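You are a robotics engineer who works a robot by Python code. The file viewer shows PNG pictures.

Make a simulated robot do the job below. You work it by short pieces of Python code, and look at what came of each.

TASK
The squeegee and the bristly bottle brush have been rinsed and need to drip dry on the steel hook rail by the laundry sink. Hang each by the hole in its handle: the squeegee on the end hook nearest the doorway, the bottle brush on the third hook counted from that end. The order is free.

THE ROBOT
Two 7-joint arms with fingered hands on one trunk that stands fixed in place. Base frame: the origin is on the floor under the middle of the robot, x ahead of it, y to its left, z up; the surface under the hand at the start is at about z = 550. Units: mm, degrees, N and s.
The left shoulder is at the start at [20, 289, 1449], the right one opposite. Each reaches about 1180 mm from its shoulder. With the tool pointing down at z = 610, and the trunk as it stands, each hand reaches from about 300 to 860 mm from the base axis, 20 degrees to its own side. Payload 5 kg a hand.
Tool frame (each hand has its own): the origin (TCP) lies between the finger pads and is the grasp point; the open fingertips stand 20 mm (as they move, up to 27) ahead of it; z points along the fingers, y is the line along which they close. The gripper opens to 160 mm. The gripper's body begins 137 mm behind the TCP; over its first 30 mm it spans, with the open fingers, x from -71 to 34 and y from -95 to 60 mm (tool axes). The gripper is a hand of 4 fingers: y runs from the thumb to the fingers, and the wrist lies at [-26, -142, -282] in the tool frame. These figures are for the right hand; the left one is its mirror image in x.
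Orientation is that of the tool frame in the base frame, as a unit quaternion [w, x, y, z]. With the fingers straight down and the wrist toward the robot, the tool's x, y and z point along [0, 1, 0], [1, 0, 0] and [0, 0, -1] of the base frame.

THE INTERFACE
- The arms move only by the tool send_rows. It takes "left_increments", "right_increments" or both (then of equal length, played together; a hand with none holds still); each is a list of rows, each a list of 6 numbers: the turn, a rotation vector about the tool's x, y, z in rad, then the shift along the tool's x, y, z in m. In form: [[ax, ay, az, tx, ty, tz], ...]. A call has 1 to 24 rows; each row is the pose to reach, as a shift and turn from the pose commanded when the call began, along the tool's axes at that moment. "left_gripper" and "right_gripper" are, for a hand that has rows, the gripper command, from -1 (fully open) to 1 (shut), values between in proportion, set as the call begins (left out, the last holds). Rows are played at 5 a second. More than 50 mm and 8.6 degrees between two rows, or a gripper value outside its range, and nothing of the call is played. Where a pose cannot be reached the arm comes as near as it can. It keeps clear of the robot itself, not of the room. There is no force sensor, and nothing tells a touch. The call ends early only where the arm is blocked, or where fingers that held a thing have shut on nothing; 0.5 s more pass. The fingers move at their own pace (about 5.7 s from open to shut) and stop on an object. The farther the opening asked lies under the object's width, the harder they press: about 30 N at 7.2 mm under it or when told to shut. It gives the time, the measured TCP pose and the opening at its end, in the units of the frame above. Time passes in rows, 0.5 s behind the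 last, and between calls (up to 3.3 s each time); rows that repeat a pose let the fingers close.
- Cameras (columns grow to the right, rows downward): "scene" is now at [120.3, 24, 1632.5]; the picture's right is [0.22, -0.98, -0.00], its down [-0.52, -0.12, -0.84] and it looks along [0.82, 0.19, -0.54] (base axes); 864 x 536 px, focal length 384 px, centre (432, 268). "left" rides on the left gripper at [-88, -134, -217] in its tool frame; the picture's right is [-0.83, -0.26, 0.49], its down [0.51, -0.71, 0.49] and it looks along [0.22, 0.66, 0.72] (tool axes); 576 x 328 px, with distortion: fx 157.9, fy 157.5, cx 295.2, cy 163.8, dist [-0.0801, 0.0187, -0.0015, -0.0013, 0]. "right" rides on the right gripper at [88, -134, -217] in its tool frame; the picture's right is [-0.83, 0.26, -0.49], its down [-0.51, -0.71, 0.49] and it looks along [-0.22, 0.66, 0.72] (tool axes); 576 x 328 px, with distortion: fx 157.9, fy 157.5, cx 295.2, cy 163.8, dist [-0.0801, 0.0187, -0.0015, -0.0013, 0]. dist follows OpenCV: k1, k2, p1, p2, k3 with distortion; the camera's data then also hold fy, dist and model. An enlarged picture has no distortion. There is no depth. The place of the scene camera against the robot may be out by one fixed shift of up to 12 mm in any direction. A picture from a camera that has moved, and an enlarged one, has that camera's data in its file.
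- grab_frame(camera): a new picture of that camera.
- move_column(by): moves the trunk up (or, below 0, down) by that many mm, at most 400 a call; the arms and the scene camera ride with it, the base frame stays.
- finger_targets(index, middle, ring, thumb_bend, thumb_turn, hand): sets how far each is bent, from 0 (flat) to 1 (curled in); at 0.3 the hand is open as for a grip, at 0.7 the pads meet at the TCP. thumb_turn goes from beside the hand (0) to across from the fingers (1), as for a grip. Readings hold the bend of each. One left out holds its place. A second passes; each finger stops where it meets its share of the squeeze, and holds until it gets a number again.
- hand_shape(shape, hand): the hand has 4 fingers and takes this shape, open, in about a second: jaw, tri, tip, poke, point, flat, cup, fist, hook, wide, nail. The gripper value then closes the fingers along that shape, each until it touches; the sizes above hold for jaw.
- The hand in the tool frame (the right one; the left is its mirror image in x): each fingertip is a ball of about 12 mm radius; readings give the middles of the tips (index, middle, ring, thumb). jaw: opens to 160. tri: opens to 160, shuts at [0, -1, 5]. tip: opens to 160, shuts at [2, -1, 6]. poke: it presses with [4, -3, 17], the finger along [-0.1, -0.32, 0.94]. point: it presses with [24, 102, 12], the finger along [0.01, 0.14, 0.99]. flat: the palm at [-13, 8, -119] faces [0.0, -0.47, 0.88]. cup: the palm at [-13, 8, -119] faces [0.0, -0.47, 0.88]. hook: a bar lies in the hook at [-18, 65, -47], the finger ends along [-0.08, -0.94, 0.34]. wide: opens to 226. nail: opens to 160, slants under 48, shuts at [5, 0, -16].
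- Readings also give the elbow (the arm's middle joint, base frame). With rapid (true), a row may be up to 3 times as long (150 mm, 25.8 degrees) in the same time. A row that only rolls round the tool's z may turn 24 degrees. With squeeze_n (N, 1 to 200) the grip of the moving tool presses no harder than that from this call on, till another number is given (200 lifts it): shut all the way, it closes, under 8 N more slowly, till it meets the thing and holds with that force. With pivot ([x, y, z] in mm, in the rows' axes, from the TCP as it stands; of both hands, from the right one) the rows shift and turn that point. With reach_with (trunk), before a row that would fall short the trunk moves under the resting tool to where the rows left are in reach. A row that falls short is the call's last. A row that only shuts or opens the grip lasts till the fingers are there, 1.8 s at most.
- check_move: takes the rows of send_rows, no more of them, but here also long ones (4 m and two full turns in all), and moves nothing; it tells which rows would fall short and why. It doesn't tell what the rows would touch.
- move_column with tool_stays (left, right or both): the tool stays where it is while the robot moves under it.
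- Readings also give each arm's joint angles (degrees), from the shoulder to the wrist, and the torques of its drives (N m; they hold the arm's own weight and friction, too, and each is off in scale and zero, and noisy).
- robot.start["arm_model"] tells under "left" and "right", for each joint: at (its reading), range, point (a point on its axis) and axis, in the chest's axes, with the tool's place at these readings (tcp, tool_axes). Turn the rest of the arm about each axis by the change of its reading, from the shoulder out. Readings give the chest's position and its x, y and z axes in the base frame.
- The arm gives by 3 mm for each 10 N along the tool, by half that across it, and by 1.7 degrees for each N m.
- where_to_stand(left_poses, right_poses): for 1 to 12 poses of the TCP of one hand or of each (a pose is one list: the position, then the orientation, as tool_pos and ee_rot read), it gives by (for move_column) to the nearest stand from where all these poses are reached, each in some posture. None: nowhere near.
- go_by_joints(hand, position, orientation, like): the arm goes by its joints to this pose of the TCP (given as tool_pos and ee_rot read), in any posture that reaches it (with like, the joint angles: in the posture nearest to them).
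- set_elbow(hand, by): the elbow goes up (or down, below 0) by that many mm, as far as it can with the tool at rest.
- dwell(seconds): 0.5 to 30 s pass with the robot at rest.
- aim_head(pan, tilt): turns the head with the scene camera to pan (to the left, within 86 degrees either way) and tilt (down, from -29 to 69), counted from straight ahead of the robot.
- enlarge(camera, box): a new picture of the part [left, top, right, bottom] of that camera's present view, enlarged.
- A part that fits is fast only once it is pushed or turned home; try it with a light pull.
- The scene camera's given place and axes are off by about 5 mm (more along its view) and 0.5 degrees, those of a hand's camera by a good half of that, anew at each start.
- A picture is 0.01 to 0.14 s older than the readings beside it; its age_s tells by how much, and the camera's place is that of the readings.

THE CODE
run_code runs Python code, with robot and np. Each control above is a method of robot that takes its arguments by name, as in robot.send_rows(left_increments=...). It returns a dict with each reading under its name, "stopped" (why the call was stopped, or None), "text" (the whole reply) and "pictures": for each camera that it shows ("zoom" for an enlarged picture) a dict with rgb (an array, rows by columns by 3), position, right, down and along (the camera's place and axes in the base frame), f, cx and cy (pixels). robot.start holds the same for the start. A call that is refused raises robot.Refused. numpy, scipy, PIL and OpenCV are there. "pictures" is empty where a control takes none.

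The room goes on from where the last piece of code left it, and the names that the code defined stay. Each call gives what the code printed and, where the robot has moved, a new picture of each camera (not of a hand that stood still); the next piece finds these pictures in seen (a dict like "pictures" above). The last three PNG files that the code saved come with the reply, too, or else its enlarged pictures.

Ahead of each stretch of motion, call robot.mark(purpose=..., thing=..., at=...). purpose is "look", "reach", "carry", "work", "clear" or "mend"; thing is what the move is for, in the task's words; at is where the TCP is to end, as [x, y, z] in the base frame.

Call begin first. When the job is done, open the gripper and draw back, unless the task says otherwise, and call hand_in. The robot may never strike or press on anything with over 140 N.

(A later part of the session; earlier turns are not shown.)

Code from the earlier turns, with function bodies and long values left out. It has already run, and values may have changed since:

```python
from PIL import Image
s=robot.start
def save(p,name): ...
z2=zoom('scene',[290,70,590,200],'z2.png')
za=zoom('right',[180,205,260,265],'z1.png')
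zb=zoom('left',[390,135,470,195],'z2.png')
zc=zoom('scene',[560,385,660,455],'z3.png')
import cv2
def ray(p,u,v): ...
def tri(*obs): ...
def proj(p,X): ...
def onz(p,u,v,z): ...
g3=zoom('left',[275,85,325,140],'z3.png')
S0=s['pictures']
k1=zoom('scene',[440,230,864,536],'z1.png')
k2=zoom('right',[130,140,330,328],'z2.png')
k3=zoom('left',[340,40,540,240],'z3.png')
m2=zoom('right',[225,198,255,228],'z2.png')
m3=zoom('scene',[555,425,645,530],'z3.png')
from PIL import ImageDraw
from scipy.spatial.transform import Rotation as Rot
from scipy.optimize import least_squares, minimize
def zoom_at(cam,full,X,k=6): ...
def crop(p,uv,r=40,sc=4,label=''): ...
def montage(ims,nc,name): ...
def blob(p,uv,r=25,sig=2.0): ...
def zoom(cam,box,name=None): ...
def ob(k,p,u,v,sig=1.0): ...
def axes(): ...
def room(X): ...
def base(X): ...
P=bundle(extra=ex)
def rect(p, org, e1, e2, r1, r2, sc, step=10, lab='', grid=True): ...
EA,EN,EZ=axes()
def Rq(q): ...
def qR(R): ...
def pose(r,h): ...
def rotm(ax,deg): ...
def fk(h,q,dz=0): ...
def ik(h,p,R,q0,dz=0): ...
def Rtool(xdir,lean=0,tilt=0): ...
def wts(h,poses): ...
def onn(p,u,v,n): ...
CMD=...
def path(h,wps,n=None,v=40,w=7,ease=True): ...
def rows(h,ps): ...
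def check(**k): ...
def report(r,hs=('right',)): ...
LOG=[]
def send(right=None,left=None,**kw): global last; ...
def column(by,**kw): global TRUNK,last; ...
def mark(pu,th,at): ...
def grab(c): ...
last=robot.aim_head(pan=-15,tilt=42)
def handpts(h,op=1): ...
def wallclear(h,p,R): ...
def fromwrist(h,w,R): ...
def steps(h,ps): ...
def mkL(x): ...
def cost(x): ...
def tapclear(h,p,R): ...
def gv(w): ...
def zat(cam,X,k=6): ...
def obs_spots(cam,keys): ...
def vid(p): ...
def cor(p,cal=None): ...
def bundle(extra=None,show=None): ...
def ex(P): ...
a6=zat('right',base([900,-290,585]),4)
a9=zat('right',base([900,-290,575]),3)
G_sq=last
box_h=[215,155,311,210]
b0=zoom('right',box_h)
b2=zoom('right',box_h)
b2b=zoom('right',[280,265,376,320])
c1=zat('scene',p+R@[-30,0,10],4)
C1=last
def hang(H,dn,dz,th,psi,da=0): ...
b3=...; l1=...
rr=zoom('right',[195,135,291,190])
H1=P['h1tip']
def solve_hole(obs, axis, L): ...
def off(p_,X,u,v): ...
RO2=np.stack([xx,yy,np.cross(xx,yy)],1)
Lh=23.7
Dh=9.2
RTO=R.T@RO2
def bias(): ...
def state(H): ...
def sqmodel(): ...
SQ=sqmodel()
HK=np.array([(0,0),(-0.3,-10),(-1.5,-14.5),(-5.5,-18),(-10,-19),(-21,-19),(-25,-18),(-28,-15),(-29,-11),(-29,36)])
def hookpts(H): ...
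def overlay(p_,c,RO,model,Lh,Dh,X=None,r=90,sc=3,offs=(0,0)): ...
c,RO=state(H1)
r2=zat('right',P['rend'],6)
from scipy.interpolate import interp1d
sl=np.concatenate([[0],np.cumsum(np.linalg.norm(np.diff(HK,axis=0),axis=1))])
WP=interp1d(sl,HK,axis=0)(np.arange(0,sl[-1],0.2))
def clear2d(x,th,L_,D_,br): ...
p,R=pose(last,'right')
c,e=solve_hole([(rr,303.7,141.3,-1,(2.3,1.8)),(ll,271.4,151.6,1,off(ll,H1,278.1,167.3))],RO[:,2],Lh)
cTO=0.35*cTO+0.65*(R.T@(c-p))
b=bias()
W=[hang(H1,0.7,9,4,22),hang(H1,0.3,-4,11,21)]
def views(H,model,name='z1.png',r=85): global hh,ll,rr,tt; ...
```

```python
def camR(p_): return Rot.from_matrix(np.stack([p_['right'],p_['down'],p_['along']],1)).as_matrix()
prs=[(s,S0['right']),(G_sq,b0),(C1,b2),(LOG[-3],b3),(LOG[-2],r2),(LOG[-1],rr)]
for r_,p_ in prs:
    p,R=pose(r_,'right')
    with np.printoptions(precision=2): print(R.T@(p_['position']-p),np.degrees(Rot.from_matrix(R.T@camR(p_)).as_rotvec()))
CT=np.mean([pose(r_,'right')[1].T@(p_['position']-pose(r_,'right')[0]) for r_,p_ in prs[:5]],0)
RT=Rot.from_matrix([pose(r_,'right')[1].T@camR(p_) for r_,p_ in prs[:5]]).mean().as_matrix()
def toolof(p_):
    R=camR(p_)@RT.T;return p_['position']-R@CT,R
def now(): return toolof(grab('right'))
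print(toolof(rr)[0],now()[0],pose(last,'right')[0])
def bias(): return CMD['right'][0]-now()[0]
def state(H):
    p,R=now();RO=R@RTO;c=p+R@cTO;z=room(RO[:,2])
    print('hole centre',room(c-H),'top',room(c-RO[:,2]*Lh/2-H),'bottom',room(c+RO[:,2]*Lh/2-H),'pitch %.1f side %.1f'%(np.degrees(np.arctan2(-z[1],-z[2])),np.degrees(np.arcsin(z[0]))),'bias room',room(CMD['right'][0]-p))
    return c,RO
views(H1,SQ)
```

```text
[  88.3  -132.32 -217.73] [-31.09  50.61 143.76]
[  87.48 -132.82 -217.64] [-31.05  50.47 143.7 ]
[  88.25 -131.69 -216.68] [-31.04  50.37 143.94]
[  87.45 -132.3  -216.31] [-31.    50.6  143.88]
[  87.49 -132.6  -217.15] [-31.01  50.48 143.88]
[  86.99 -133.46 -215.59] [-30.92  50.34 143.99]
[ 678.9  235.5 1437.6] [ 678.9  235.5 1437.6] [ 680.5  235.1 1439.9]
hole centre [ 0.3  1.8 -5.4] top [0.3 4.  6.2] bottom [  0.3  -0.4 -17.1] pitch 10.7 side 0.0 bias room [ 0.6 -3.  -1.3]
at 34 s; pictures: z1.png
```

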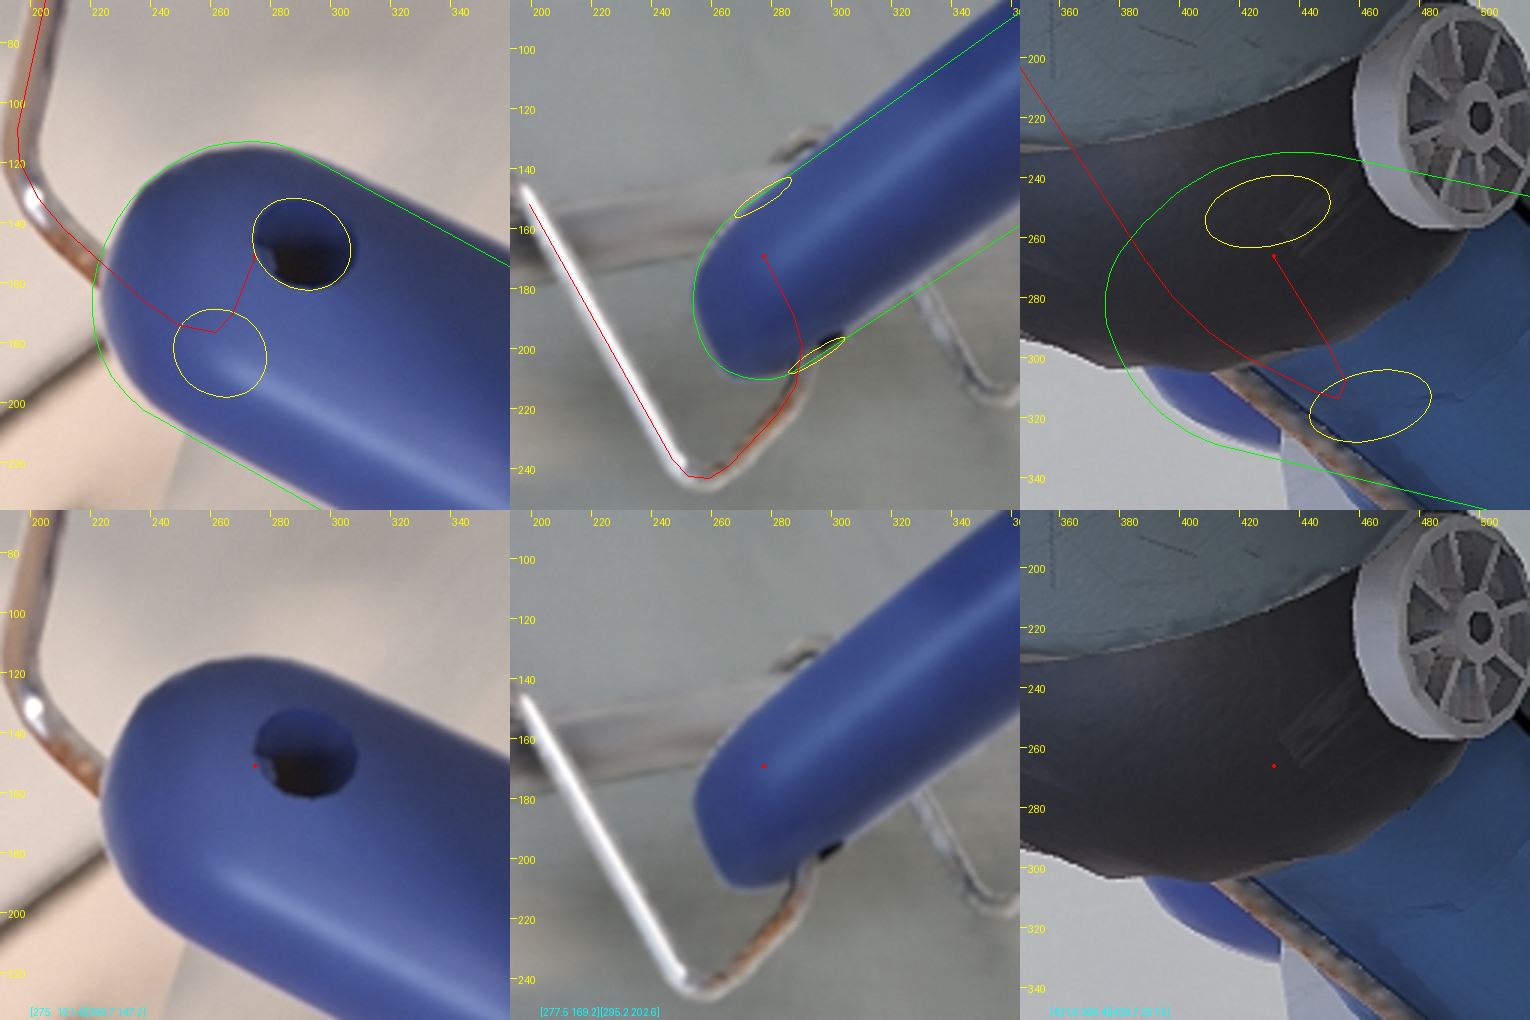

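```python
b=bias()+base([0,0.4,-0.6])
W=[hang(H1,-0.5,-6.8,20,19),hang(H1,-2.9,-10.5,33,16)]
r=send(right=path('right',[(p_+b,R_) for p_,R_ in W],v=6,w=3))
views(H1,SQ)
bb=zoom('right',[280,265,376,320])
montage([Image.fromarray(x['rgb']) for x in(b2,b2b,rr,bb)],2,'z2.png')
```

```text
t 36.5 stopped None chest [7.3, 7.6, 1647.7]
right [ 679.8  245.1 1407.6] room [ 307.38 -654.   1407.6 ] err [-2.49 -0.82  0.62] [-0.18  0.47 -0.17]
  w 24.3 [0.65, 0.65, 0.68, 0.63, 1.0] [[9.7, 22.9, 5.9], [-19.4, 22.4, 6.1], [-47.8, 18.0, -0.9], [0.3, -27.2, 3.8]]
  q [119.9, -14.0, 57.5, 96.1, 60.0, 70.1, -17.2] tau [40.13, 13.94, 17.55, -13.14, -4.99, 2.65, -0.14] elbow [398.3, -153.4, 1844.0]
hole centre [ -1.9  -4.5 -12.8] top [-1.9  1.8 -2.8] bottom [ -1.9 -10.9 -22.8] pitch 32.6 side -0.1 bias room [ 2.6 -1.2  0.1]
at 36 s; pictures: scene, right, z1.png, z2.png
```

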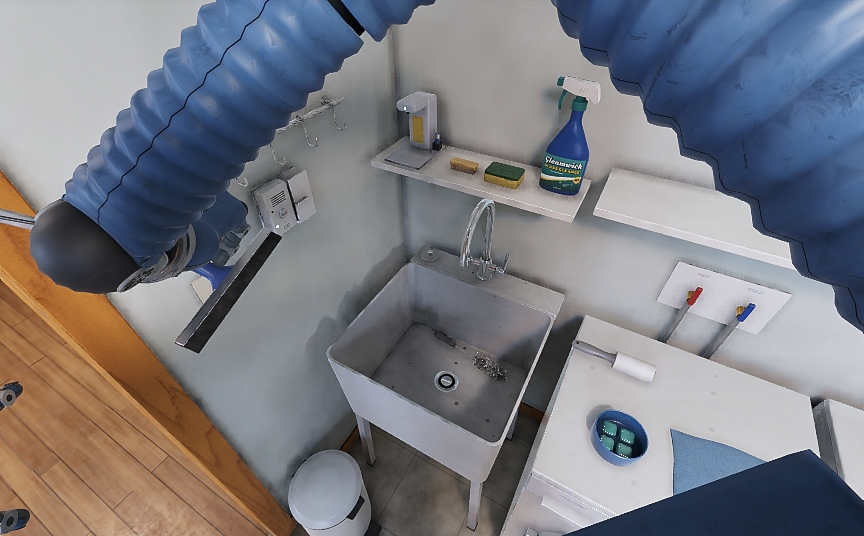

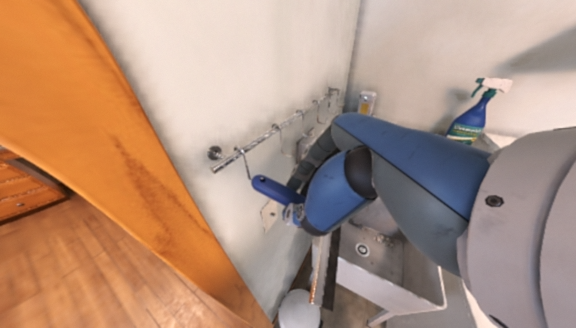

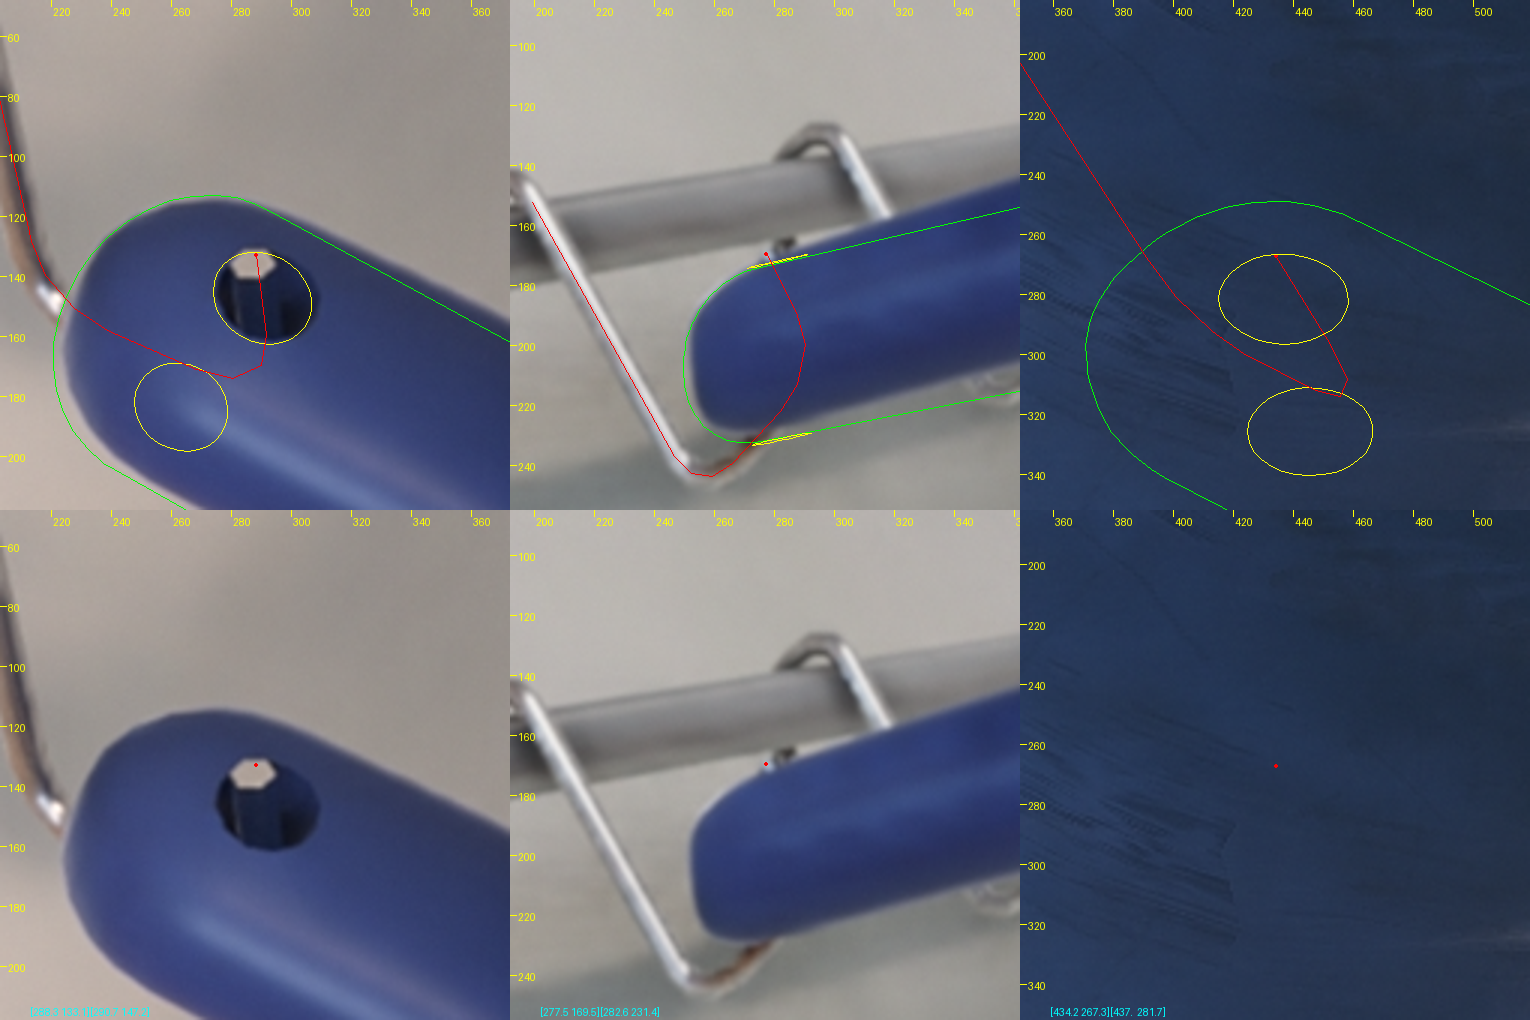

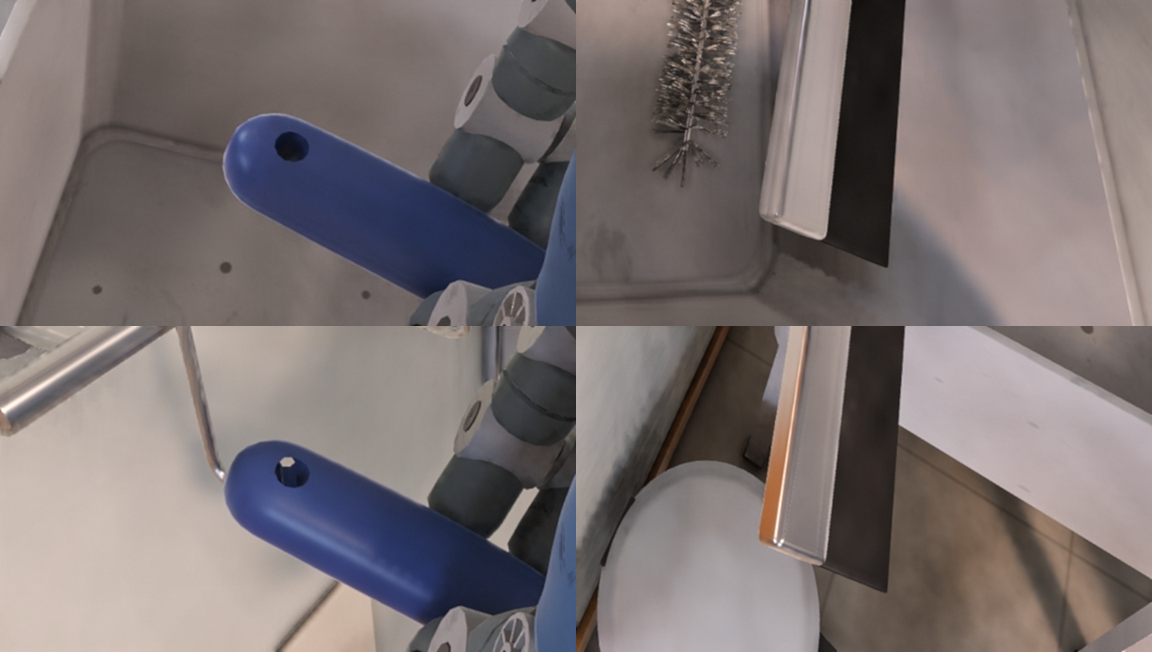

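```python
b=base([1.6,-1.7,-1.0])
W=[hang(H1,-5,-14,45,12),hang(H1,-8.3,-17,60,8)]
ps=path('right',[(p_+b,R_) for p_,R_ in W],v=8,w=4)
r=send(right=ps)
views(H1,SQ)
bb=zoom('right',[280,265,376,320])
montage([Image.fromarray(x['rgb']) for x in(b2,b2b,rr,bb)],2,'z2.png')
```

```text
t 38.9 stopped None chest [7.2, 7.8, 1648.2]
right [ 688.9  264.8 1377.5] room [ 299.88 -674.37 1377.5 ] err [-2.18 -0.55  1.33] [0.05 0.23 0.15]
  w 24.5 [0.65, 0.65, 0.68, 0.63, 1.0] [[10.4, 22.8, 5.8], [-19.2, 22.2, 5.5], [-47.8, 18.0, -0.9], [0.3, -27.2, 3.8]]
  q [103.7, -14.2, 54.7, 98.0, 29.4, 85.7, 14.9] tau [41.17, 7.92, 19.35, -7.73, -5.19, 3.9, -0.28] elbow [441.7, -152.9, 1734.1]
hole centre [ -0.5  -8.8 -17.1] top [ -0.4   1.5 -11.1] bottom [ -0.5 -19.  -23.1] pitch 59.8 side -0.1 bias room [ 2.1 -1.4 -1. ]
at 39 s; pictures: scene, right, z1.png, z2.png
```

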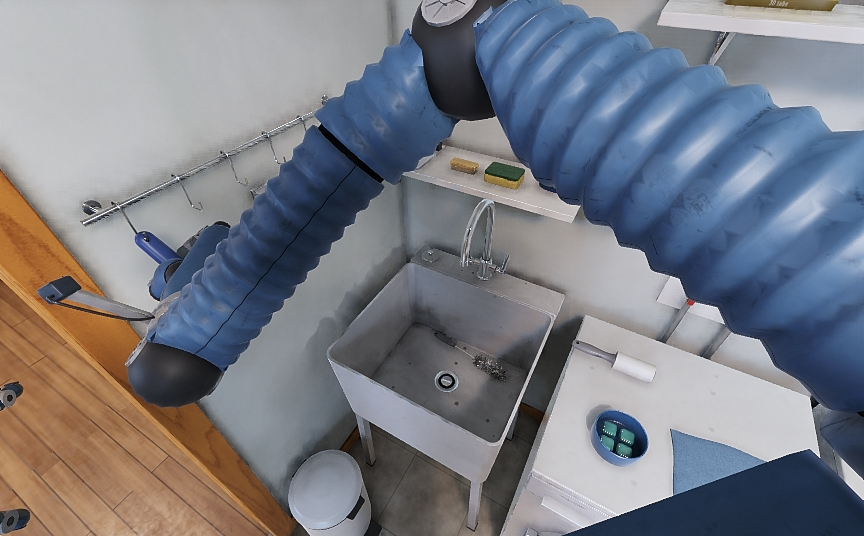

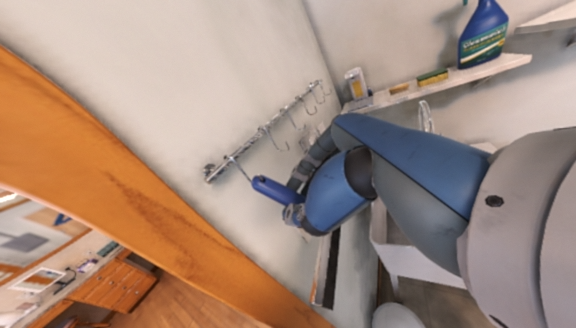

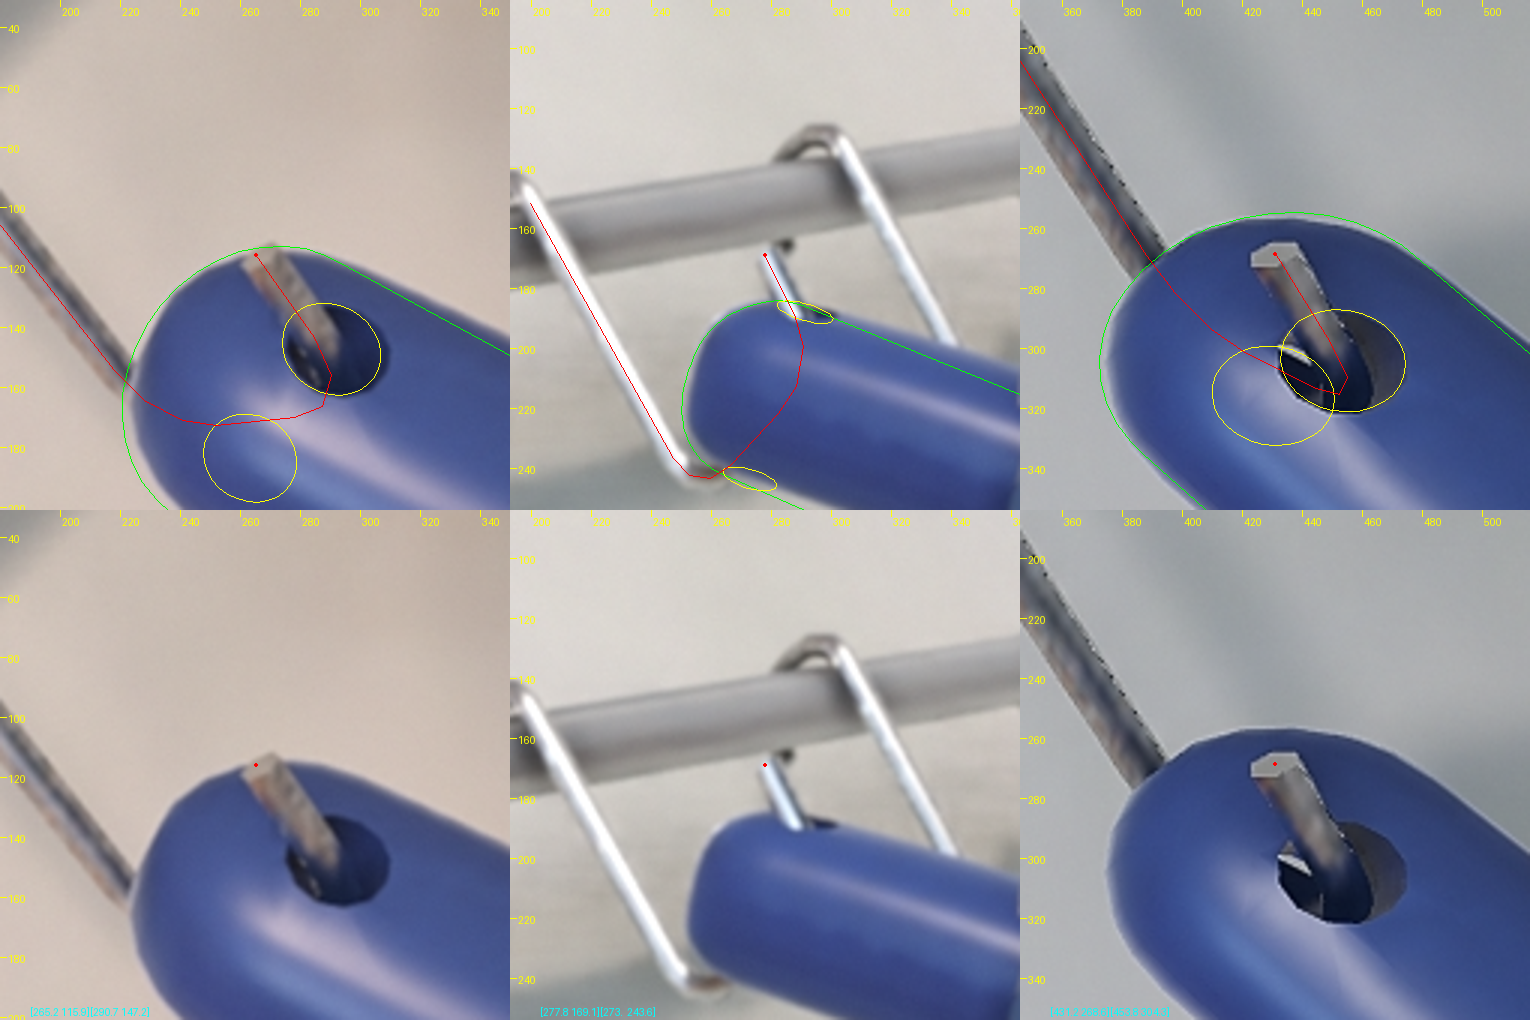

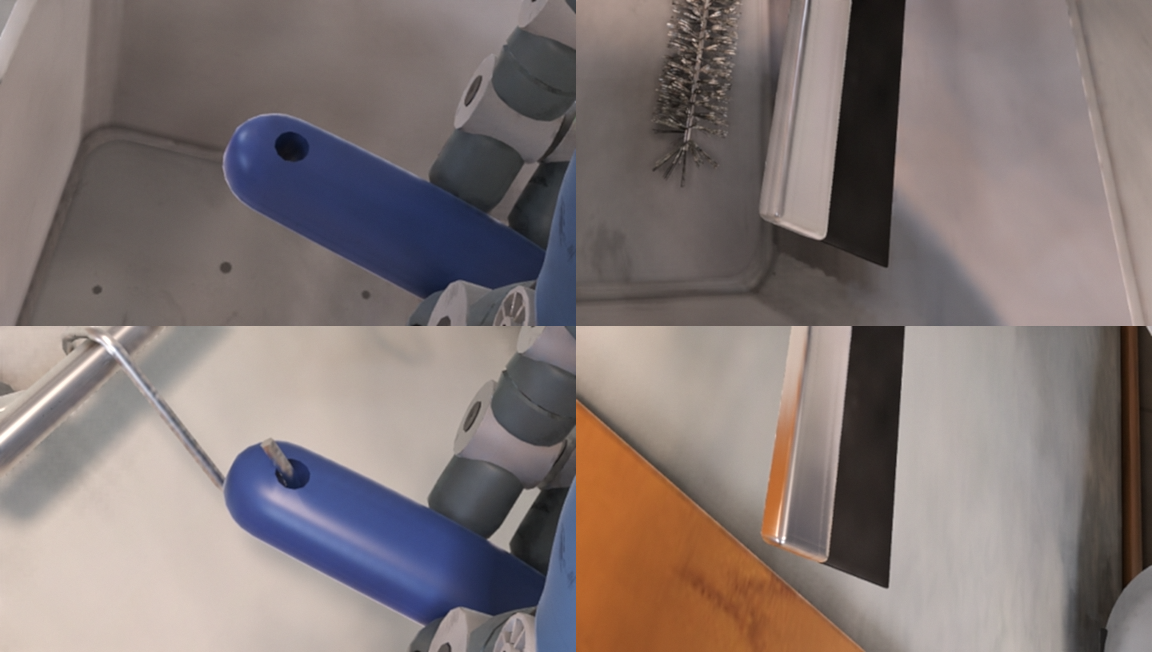

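```python
b=base([1.6,-1.5,-1.0])
W=[hang(H1,-12,-18.6,75,4),hang(H1,-14.3,-20,89,0)]
ps=path('right',[(p_+b,R_) for p_,R_ in W],v=8,w=4)
r=send(right=ps)
views(H1,SQ)
bb=zoom('right',[280,265,376,320])
montage([Image.fromarray(x['rgb']) for x in(b2,b2b,rr,bb)],2,'z2.png')
```

```text
t 41.3 stopped None chest [7.8, 6.5, 1648.9]
right [ 708.6  294.5 1360. ] room [ 292.81 -709.3  1360.  ] err [-0.44 -1.18  1.81] [-0.02  0.1   0.02]
  w 24.6 [0.65, 0.65, 0.68, 0.63, 1.0] [[10.4, 22.8, 5.8], [-19.2, 22.2, 5.5], [-48.1, 17.6, -0.4], [0.3, -27.2, 3.8]]
  q [81.4, -15.0, 54.6, 82.6, -2.8, 94.7, 33.1] tau [39.62, -2.55, 19.53, -2.61, -4.9, 3.31, -0.6] elbow [438.1, -145.5, 1566.8]
hole centre [  0.8 -15.7 -20.9] top [  0.8  -3.8 -20.7] bottom [  0.7 -27.5 -21.2] pitch 88.8 side -0.1 bias room [ 1.  -0.3 -0.1]
at 41 s; pictures: scene, right, z1.png, z2.png
```

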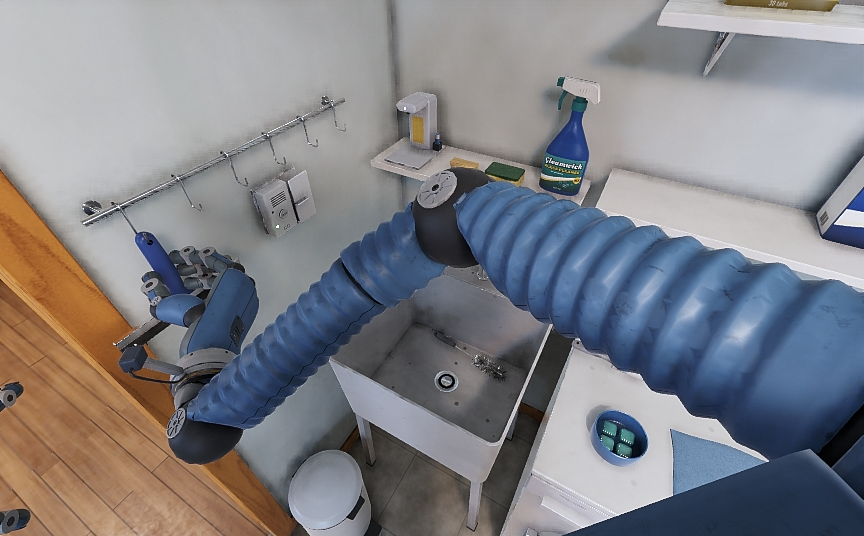

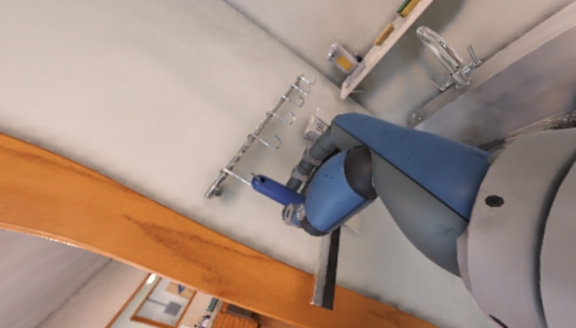

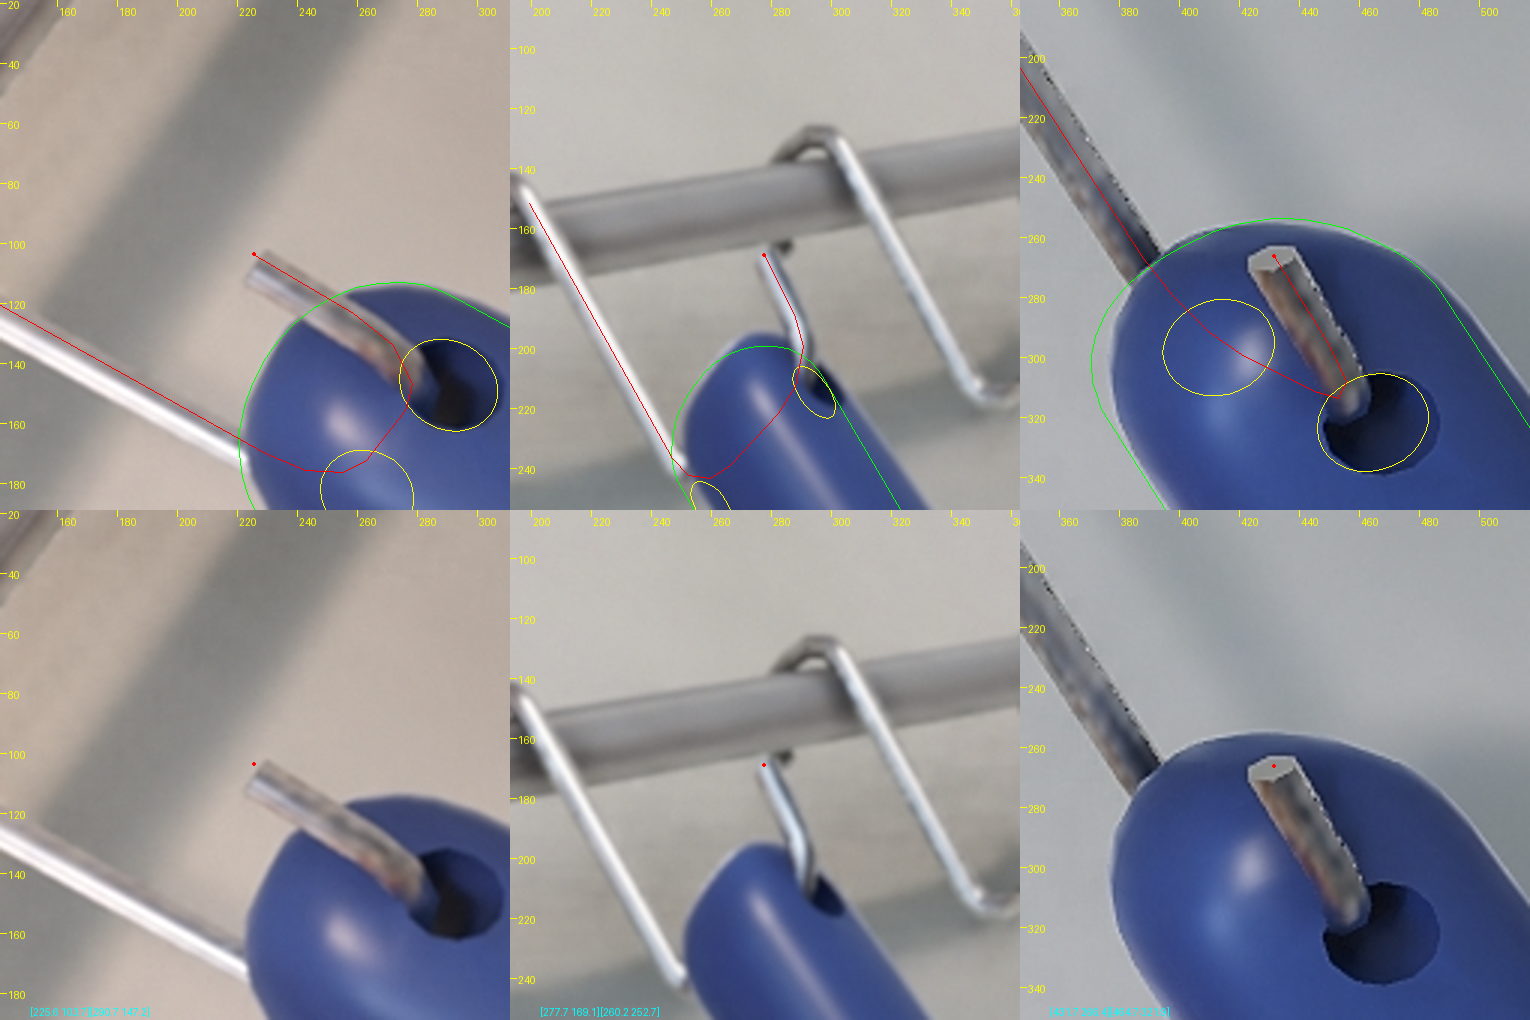

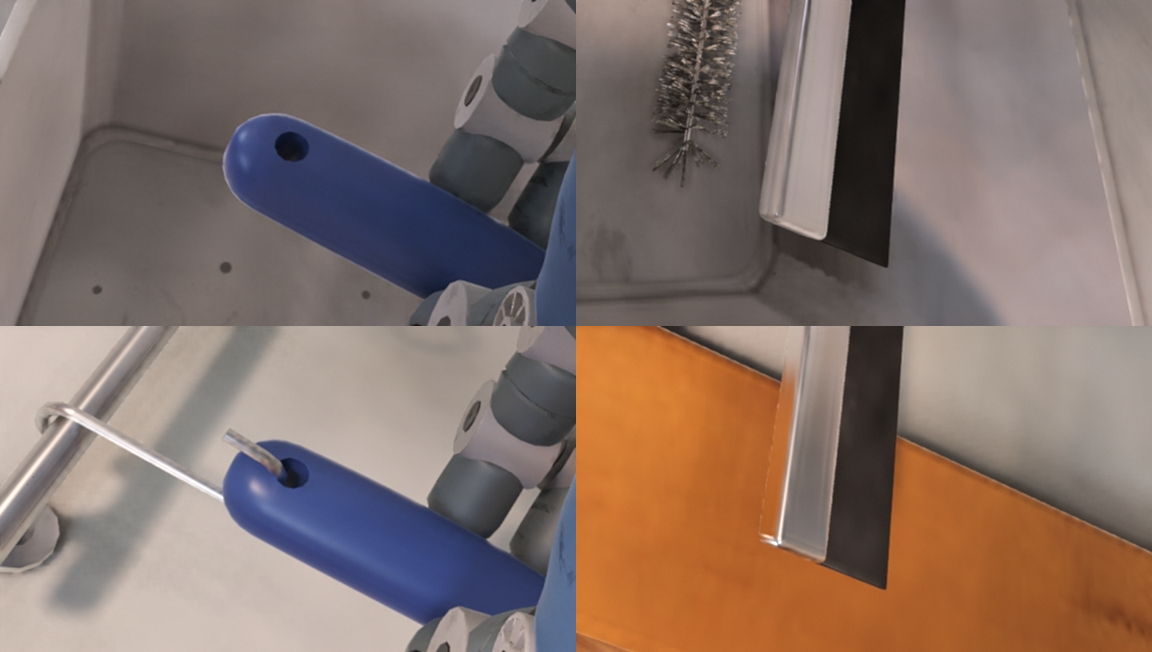

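```python
p,R=CMD['right']
mark('clear','squeegee',p+EN*70)
ps=[(p,R)]*6+path('right',[(p+EN*70,R)],v=20)
check(right=ps)
r=send(right=ps,right_gripper=gv(62))
ll=zat('left',H1-EZ*70,3);tt=zat('scene',H1-EZ*50,4);save(ll,'z1.png');save(tt,'z2.png')
```

```text
every row is in reach
right fingertips at the last pose, as now bent (base frame): [[677.0, 234.0, 1370.0], [677.0, 233.0, 1341.0], [671.0, 232.0, 1312.0], [642.0, 268.0, 1359.0]]
t 45.5 stopped None chest [7.7, 6.2, 1648.9]
right [ 658.7  244.9 1360.4] room [ 292.6  -638.94 1360.4 ] err [-0.84 -1.28  2.21] [0.07 0.31 0.02]
  w 61.6 [0.54, 0.54, 0.54, 0.54, 1.0] [[10.2, 43.6, 6.8], [-19.4, 43.2, 6.2], [-48.7, 43.6, 1.2], [0.5, -44.4, 4.3]]
  q [82.6, -10.8, 53.2, 95.4, -4.0, 103.2, 34.4] tau [37.68, -2.14, 20.1, -0.86, -4.92, 3.66, -0.56] elbow [448.3, -178.6, 1574.3]
at 46 s; pictures: scene, right, z1.png, z2.png
```

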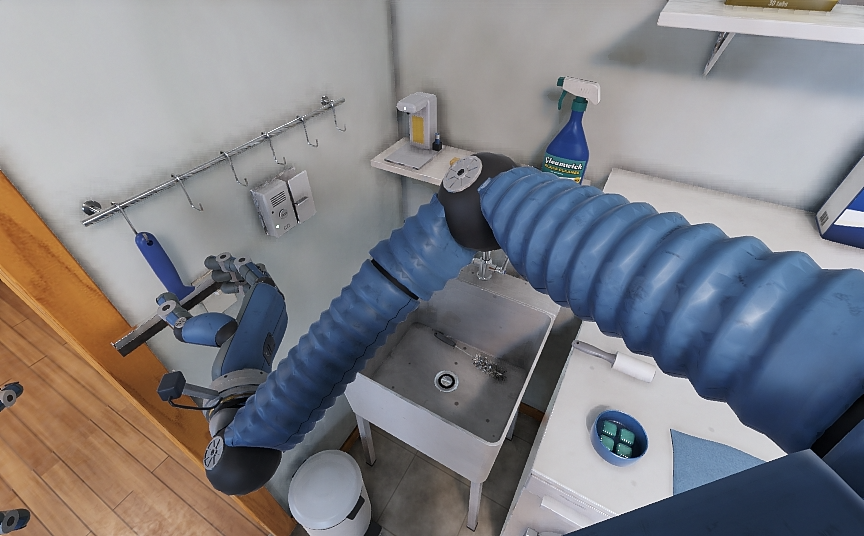

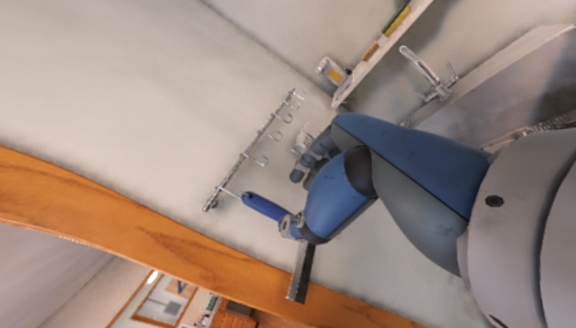

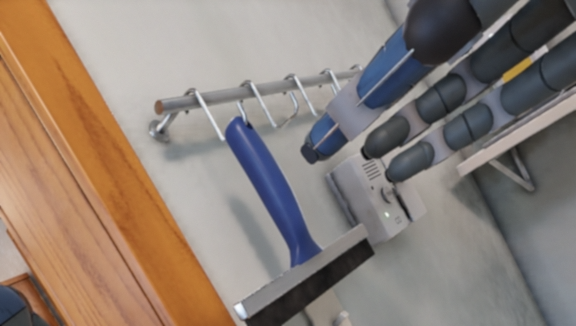

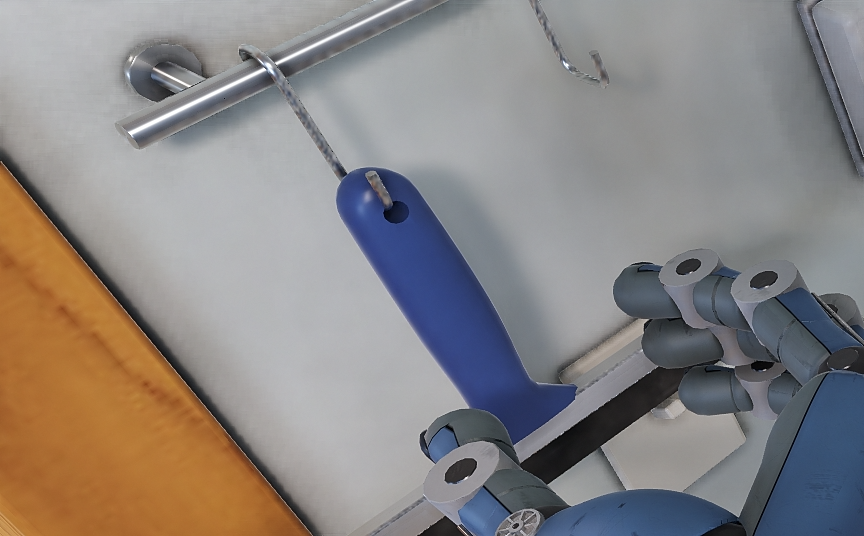

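```python
BN,e=tri((cor(m2),256,232),(cor(zb),199,83),(cor(zc),438,311),(cor(c1),479.5,396.5));print('neck',room(BN),e)
BT,e=tri((cor(za),398,238),(cor(zb),415,119),(cor(m3),794,320),(cor(c1),668,513));print('tip',room(BT),e)
BH=P['bhole'];print('hole',room(BH),'floor',P['spot1'][2])
# wire line from planes of several views
def plane(p_,a_,b_):
    o,d1=ray(cor(p_),*a_);_,d2=ray(cor(p_),*b_);n_=np.cross(d1,d2);n_/=np.linalg.norm(n_);return n_,n_@o
PL=[plane(a6,(254,5),(278,270)),plane(a9,(248,22),(327,297)),plane(m3,(490,5),(794,320)),plane(za,(384,76),(398,238)),plane(zb,(202,83.5),(415,119))]
for nn in(-533,-435,-340,-230):
    A=np.array([x[0] for x in PL]+[EN*10]);bb_=np.array([x[1] for x in PL]+[nn*10]);X=np.linalg.lstsq(A,bb_,rcond=None)[0];print(room(X),A@X-bb_)
for nm,o_ in dict(fl=((k1,164,238),(k2,161,82),(k3,156,219)),bl=((k1,363,132),(k2,316,53),(k3,184,127)),br=((k1,720,362),(k3,388,121)),fr=((k2,188,298),(k3,390,264)),spout=((k1,507,150),(k2,324,111)),top=((k1,595,22),(k3,287,24)),tb=((k1,538,205),(k3,268,109))).items():
    X,e=tri(*[(cor(p),u,v) for p,u,v in o_]);print(nm,room(X),e)
sk=zat('scene',base([900,-380,560]),6);sk2=zat('scene',base([750,-400,870]),2.5)
montage([rect(x,[0,0,549],EN,EA,(-600,-180),(1000,840),2.5,step=20) for x in(za,sk)],1,'z1.png')
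montage([rect(x,[0,0,868],EN,EA,(-700,-100),(1120,480),1.2,step=50) for x in(k2,sk2)],2,'z2.png')
p,R=now()
kn1=zat('scene',p+R@[-20,20,-70],4);kn2=zat('left',p+R@[-20,20,-70],3)
M=Image.new('RGB',(864,536+326));M.paste(Image.fromarray(kn1['rgb']),(0,0));M.paste(Image.fromarray(kn2['rgb']),(0,536));M.save('z3.png')
```

```text
neck [ 927.2 -435.6  564.7] [1.2 1.5 0.5 0.9]
tip [ 883.4 -226.3  584.5] [2.2 1.3 0.7 3.5]
hole [ 943.8 -532.9  566.1] floor 549.0050905708318
[ 946.2 -533.   558.6] [ 0.3  0.7  0.6  1.  -2.5  0. ]
[ 925.3 -435.   568.1] [ 0.2  0.4  0.5  0.6 -1.7  0. ]
[ 905.  -340.   577.4] [ 0.1  0.2  0.3  0.3 -0.9  0. ]
[ 881.6 -230.   588.1] [ 0.  -0.1  0.2 -0.1 -0.1  0. ]
fl [ 517.3 -664.6  867. ] [2.4 1.6 3.2]
bl [ 971.1 -669.7  868.7] [2.7 1.4 4. ]
br [ 969.4 -126.   865.5] [0.3 0.3]
fr [ 517.3 -133.8  868.4] [3.7 3.7]
spout [ 864.9 -401.1 1060.1] [1.2 1.2]
top [ 983.5 -402.8 1214.6] [3.5 3.5]
tb [1065.1 -401.1  854. ] [0.6 0.6]
at 46 s; pictures: z1.png, z2.png, z3.png
```

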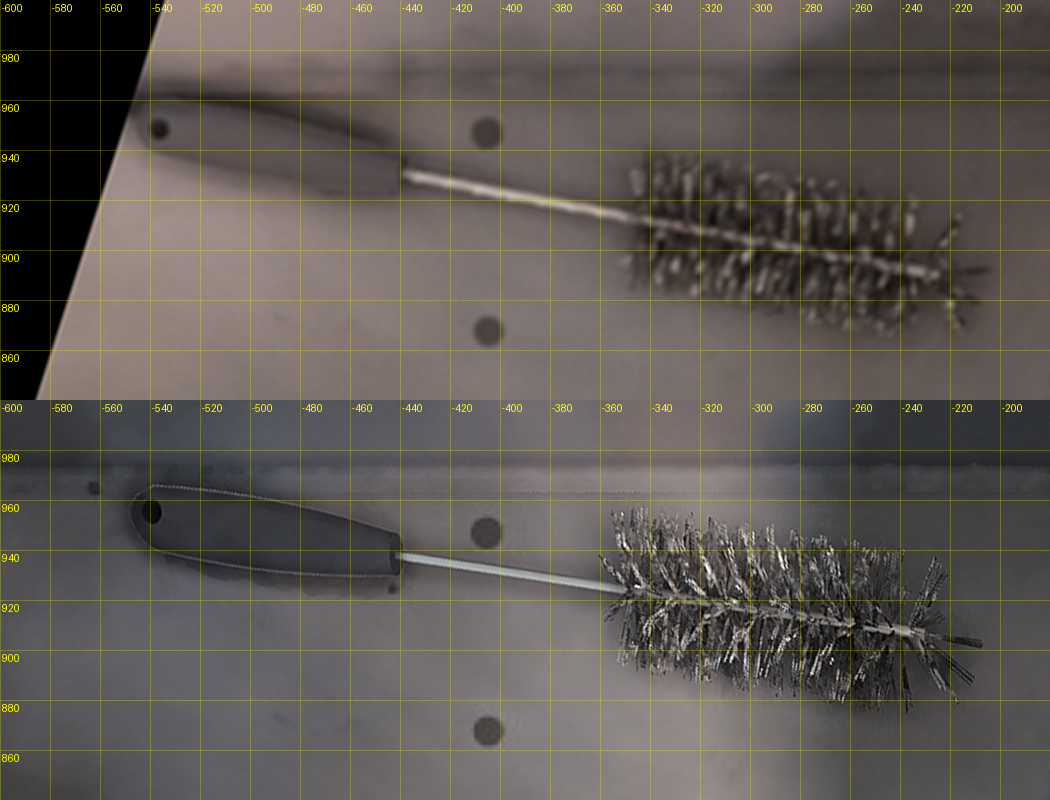

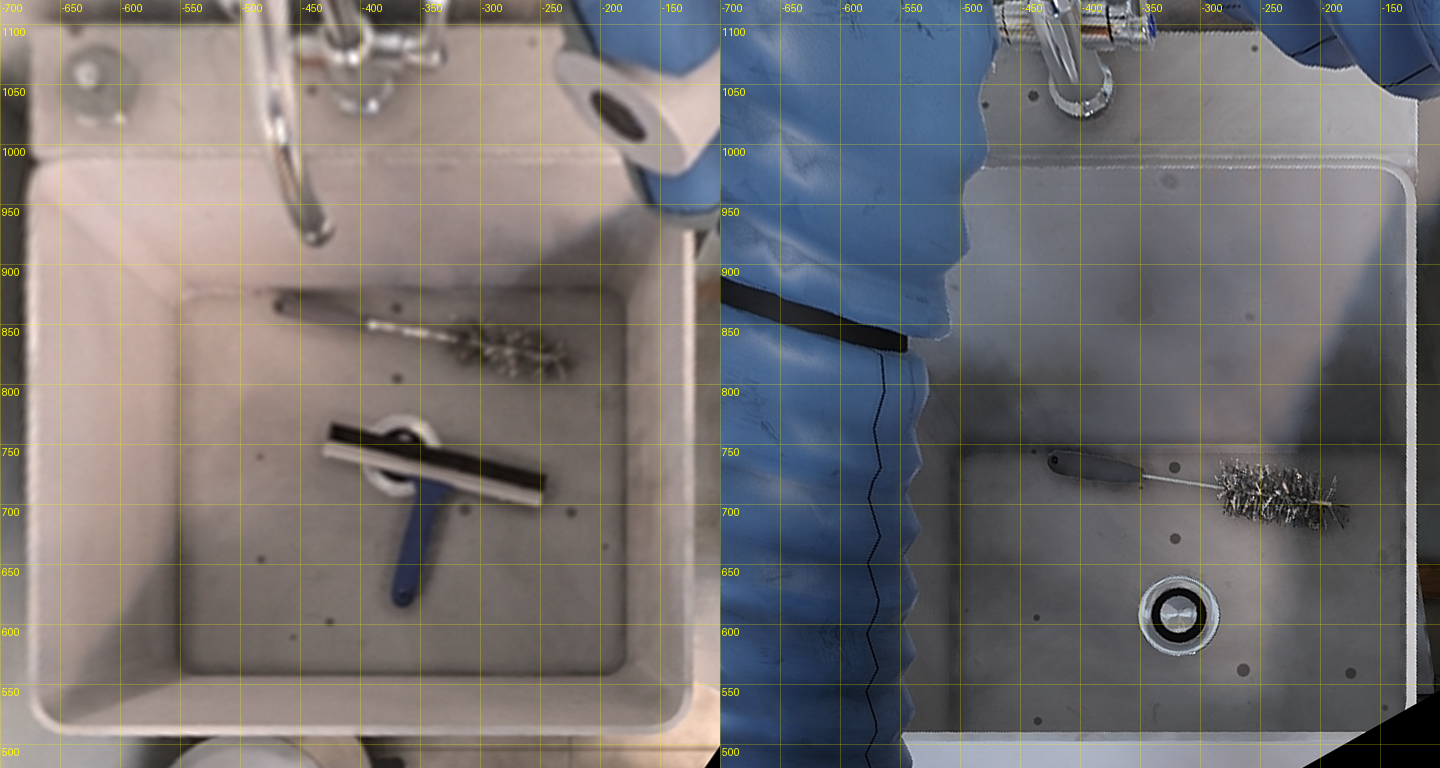

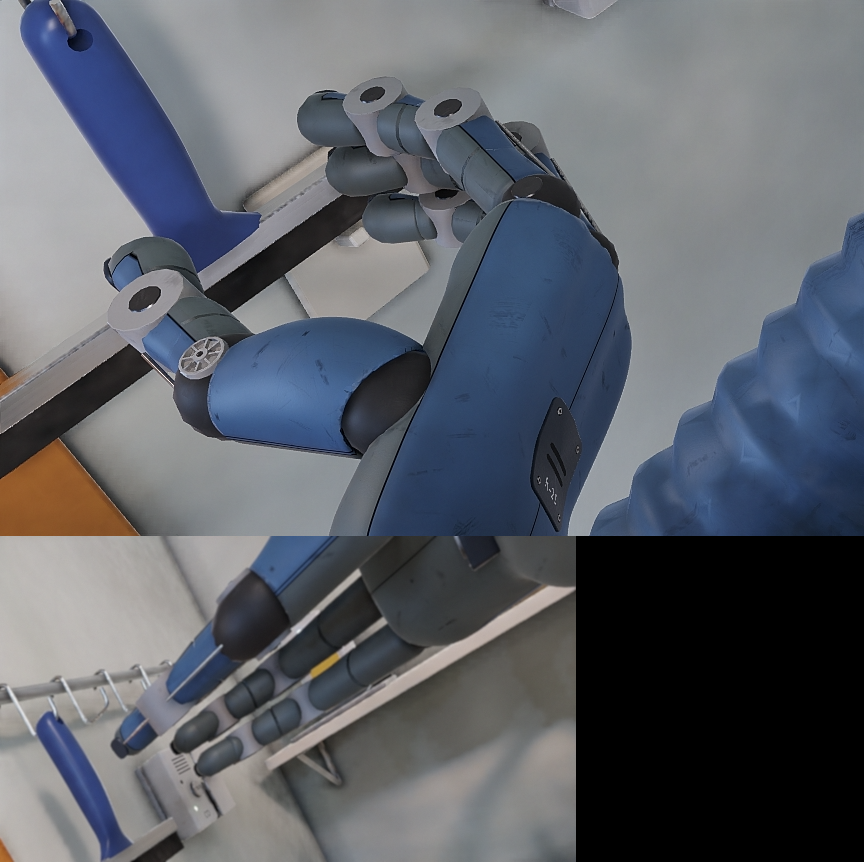

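```python
p,R=now()
def onx(p_,u,v,x):
    o,d=ray(cor(p_),u,v);o=R.T@(o-p);d=R.T@d;return o+d*(x-o[0])/d[0]
print('iDIP',onx(kn1,372,94,25),'iPIP',onx(kn1,446,108,29),'ibase',onx(kn1,527,188,35),'mPIP',onx(kn1,514,140,-5),'thumbDIP',onx(kn1,145,299,18))
for nm,a_,b_ in(('led',(491,475),(450,227)),('dot',(493,426),(430,187.5)),('test',(522,443),(457,179))):
    X,e=tri((cor(z2),*a_),(cor(g3),*b_));print(nm,room(X),e)
nf=room(tri((cor(z2),491,475),(cor(g3),450,227))[0])[1]
for uv in((481,365),(479,509),(555,348),(562,346),(622,335)):print(room(onn(z2,*uv,nf)))
H3=P['h3tip']
Rw=Rtool(-EN,lean=0)
pk=base([841,-457,555]);pg2=base([868,-495,568]);Rg2=rotm([0,0,1],12)@Rw
def rimclear(pts):
    t=np.linspace(0,1,40)[:,None];X=room(np.concatenate([pts[1]*(1-t)+pts[3]*t,pts[3]*(1-t)+pts[5]*t]))
    E=np.array([[519,n_,868] for n_ in range(-670,-125,8)]+[[a_,-130,868] for a_ in range(519,980,8)])
    return np.linalg.norm(X[:,None]-E[None],axis=2).min()
for dz in(-330,-380,-430):
    for pp,RR in((pk,Rw),(pg2,Rg2),(pg2-EA*25,rotm([0,0,1],20)@Rw)):
        q,e=ik('right',pp,RR,[95,0,0,45,70,45,-40],dz);pts=fk('right',q,dz)[2];print(dz,q,round(e,1),pts[3],round(rimclear(pts)))
print(wts('right',[(pk,Rw),(pg2,Rg2)]),last['trunk travel left (down, up)'])
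```

```text
iDIP [ 25.   55.8 -12.1] iPIP [ 29.   63.2 -52.1] ibase [  35.    43.9 -125.7] mPIP [ -5.   83.7 -53.9] thumbDIP [ 18.  -60.7 -28.5]
led [ 544.6 -740.5 1280.2] [0.1 0.1]
dot [ 545.5 -741.4 1319.2] [0.2 0.2]
test [ 569.7 -736.5 1301.7] [0.6 0.6]
[ 532.3 -740.5 1368.8]
[ 534.2 -740.5 1254.3]
[ 600.4 -740.5 1369.1]
[ 607.1 -740.5 1369.5]
[ 667.  -740.5 1367.6]
-330 [ 89.2   2.4  26.   44.   95.5  45.8 -79.6] 0.0 [ 476.3 -291.2 1076.7] 134
-330 [  84.5    2.6   32.1   31.4   98.2   41.2 -101.5] 0.1 [ 472.1 -289.9 1042. ] 138
-330 [ 89.7   4.7  28.6  43.8  93.8  34.4 -97.9] 0.1 [ 476.2 -308.  1080.7] 152
-380 [ 95.3   3.7  26.2  50.3  95.7  47.2 -79. ] 0.0 [ 477.5 -301.4 1073.8] 136
-380 [ 91.3   4.5  31.5  39.7  97.5  42.4 -98.8] 0.1 [ 477.1 -305.  1044.2] 145
-380 [ 95.5   6.2  28.9  49.8  93.8  36.  -97.3] 0.0 [ 476.6 -319.3 1076.2] 154
-430 [100.5   4.9  27.   54.9  96.5  48.9 -79.7] 0.0 [ 474.4 -310.5 1064.8] 135
-430 [ 96.7   6.   31.9  45.   97.8  44.2 -98.6] 0.0 [ 476.4 -316.1 1036.9] 138
-430 [100.5   7.6  30.   54.1  94.5  38.1 -98.2] 0.0 [ 472.9 -329.8 1065.2] 148
None [-651.0, 39.0]
at 46 s; pictures: scene
```

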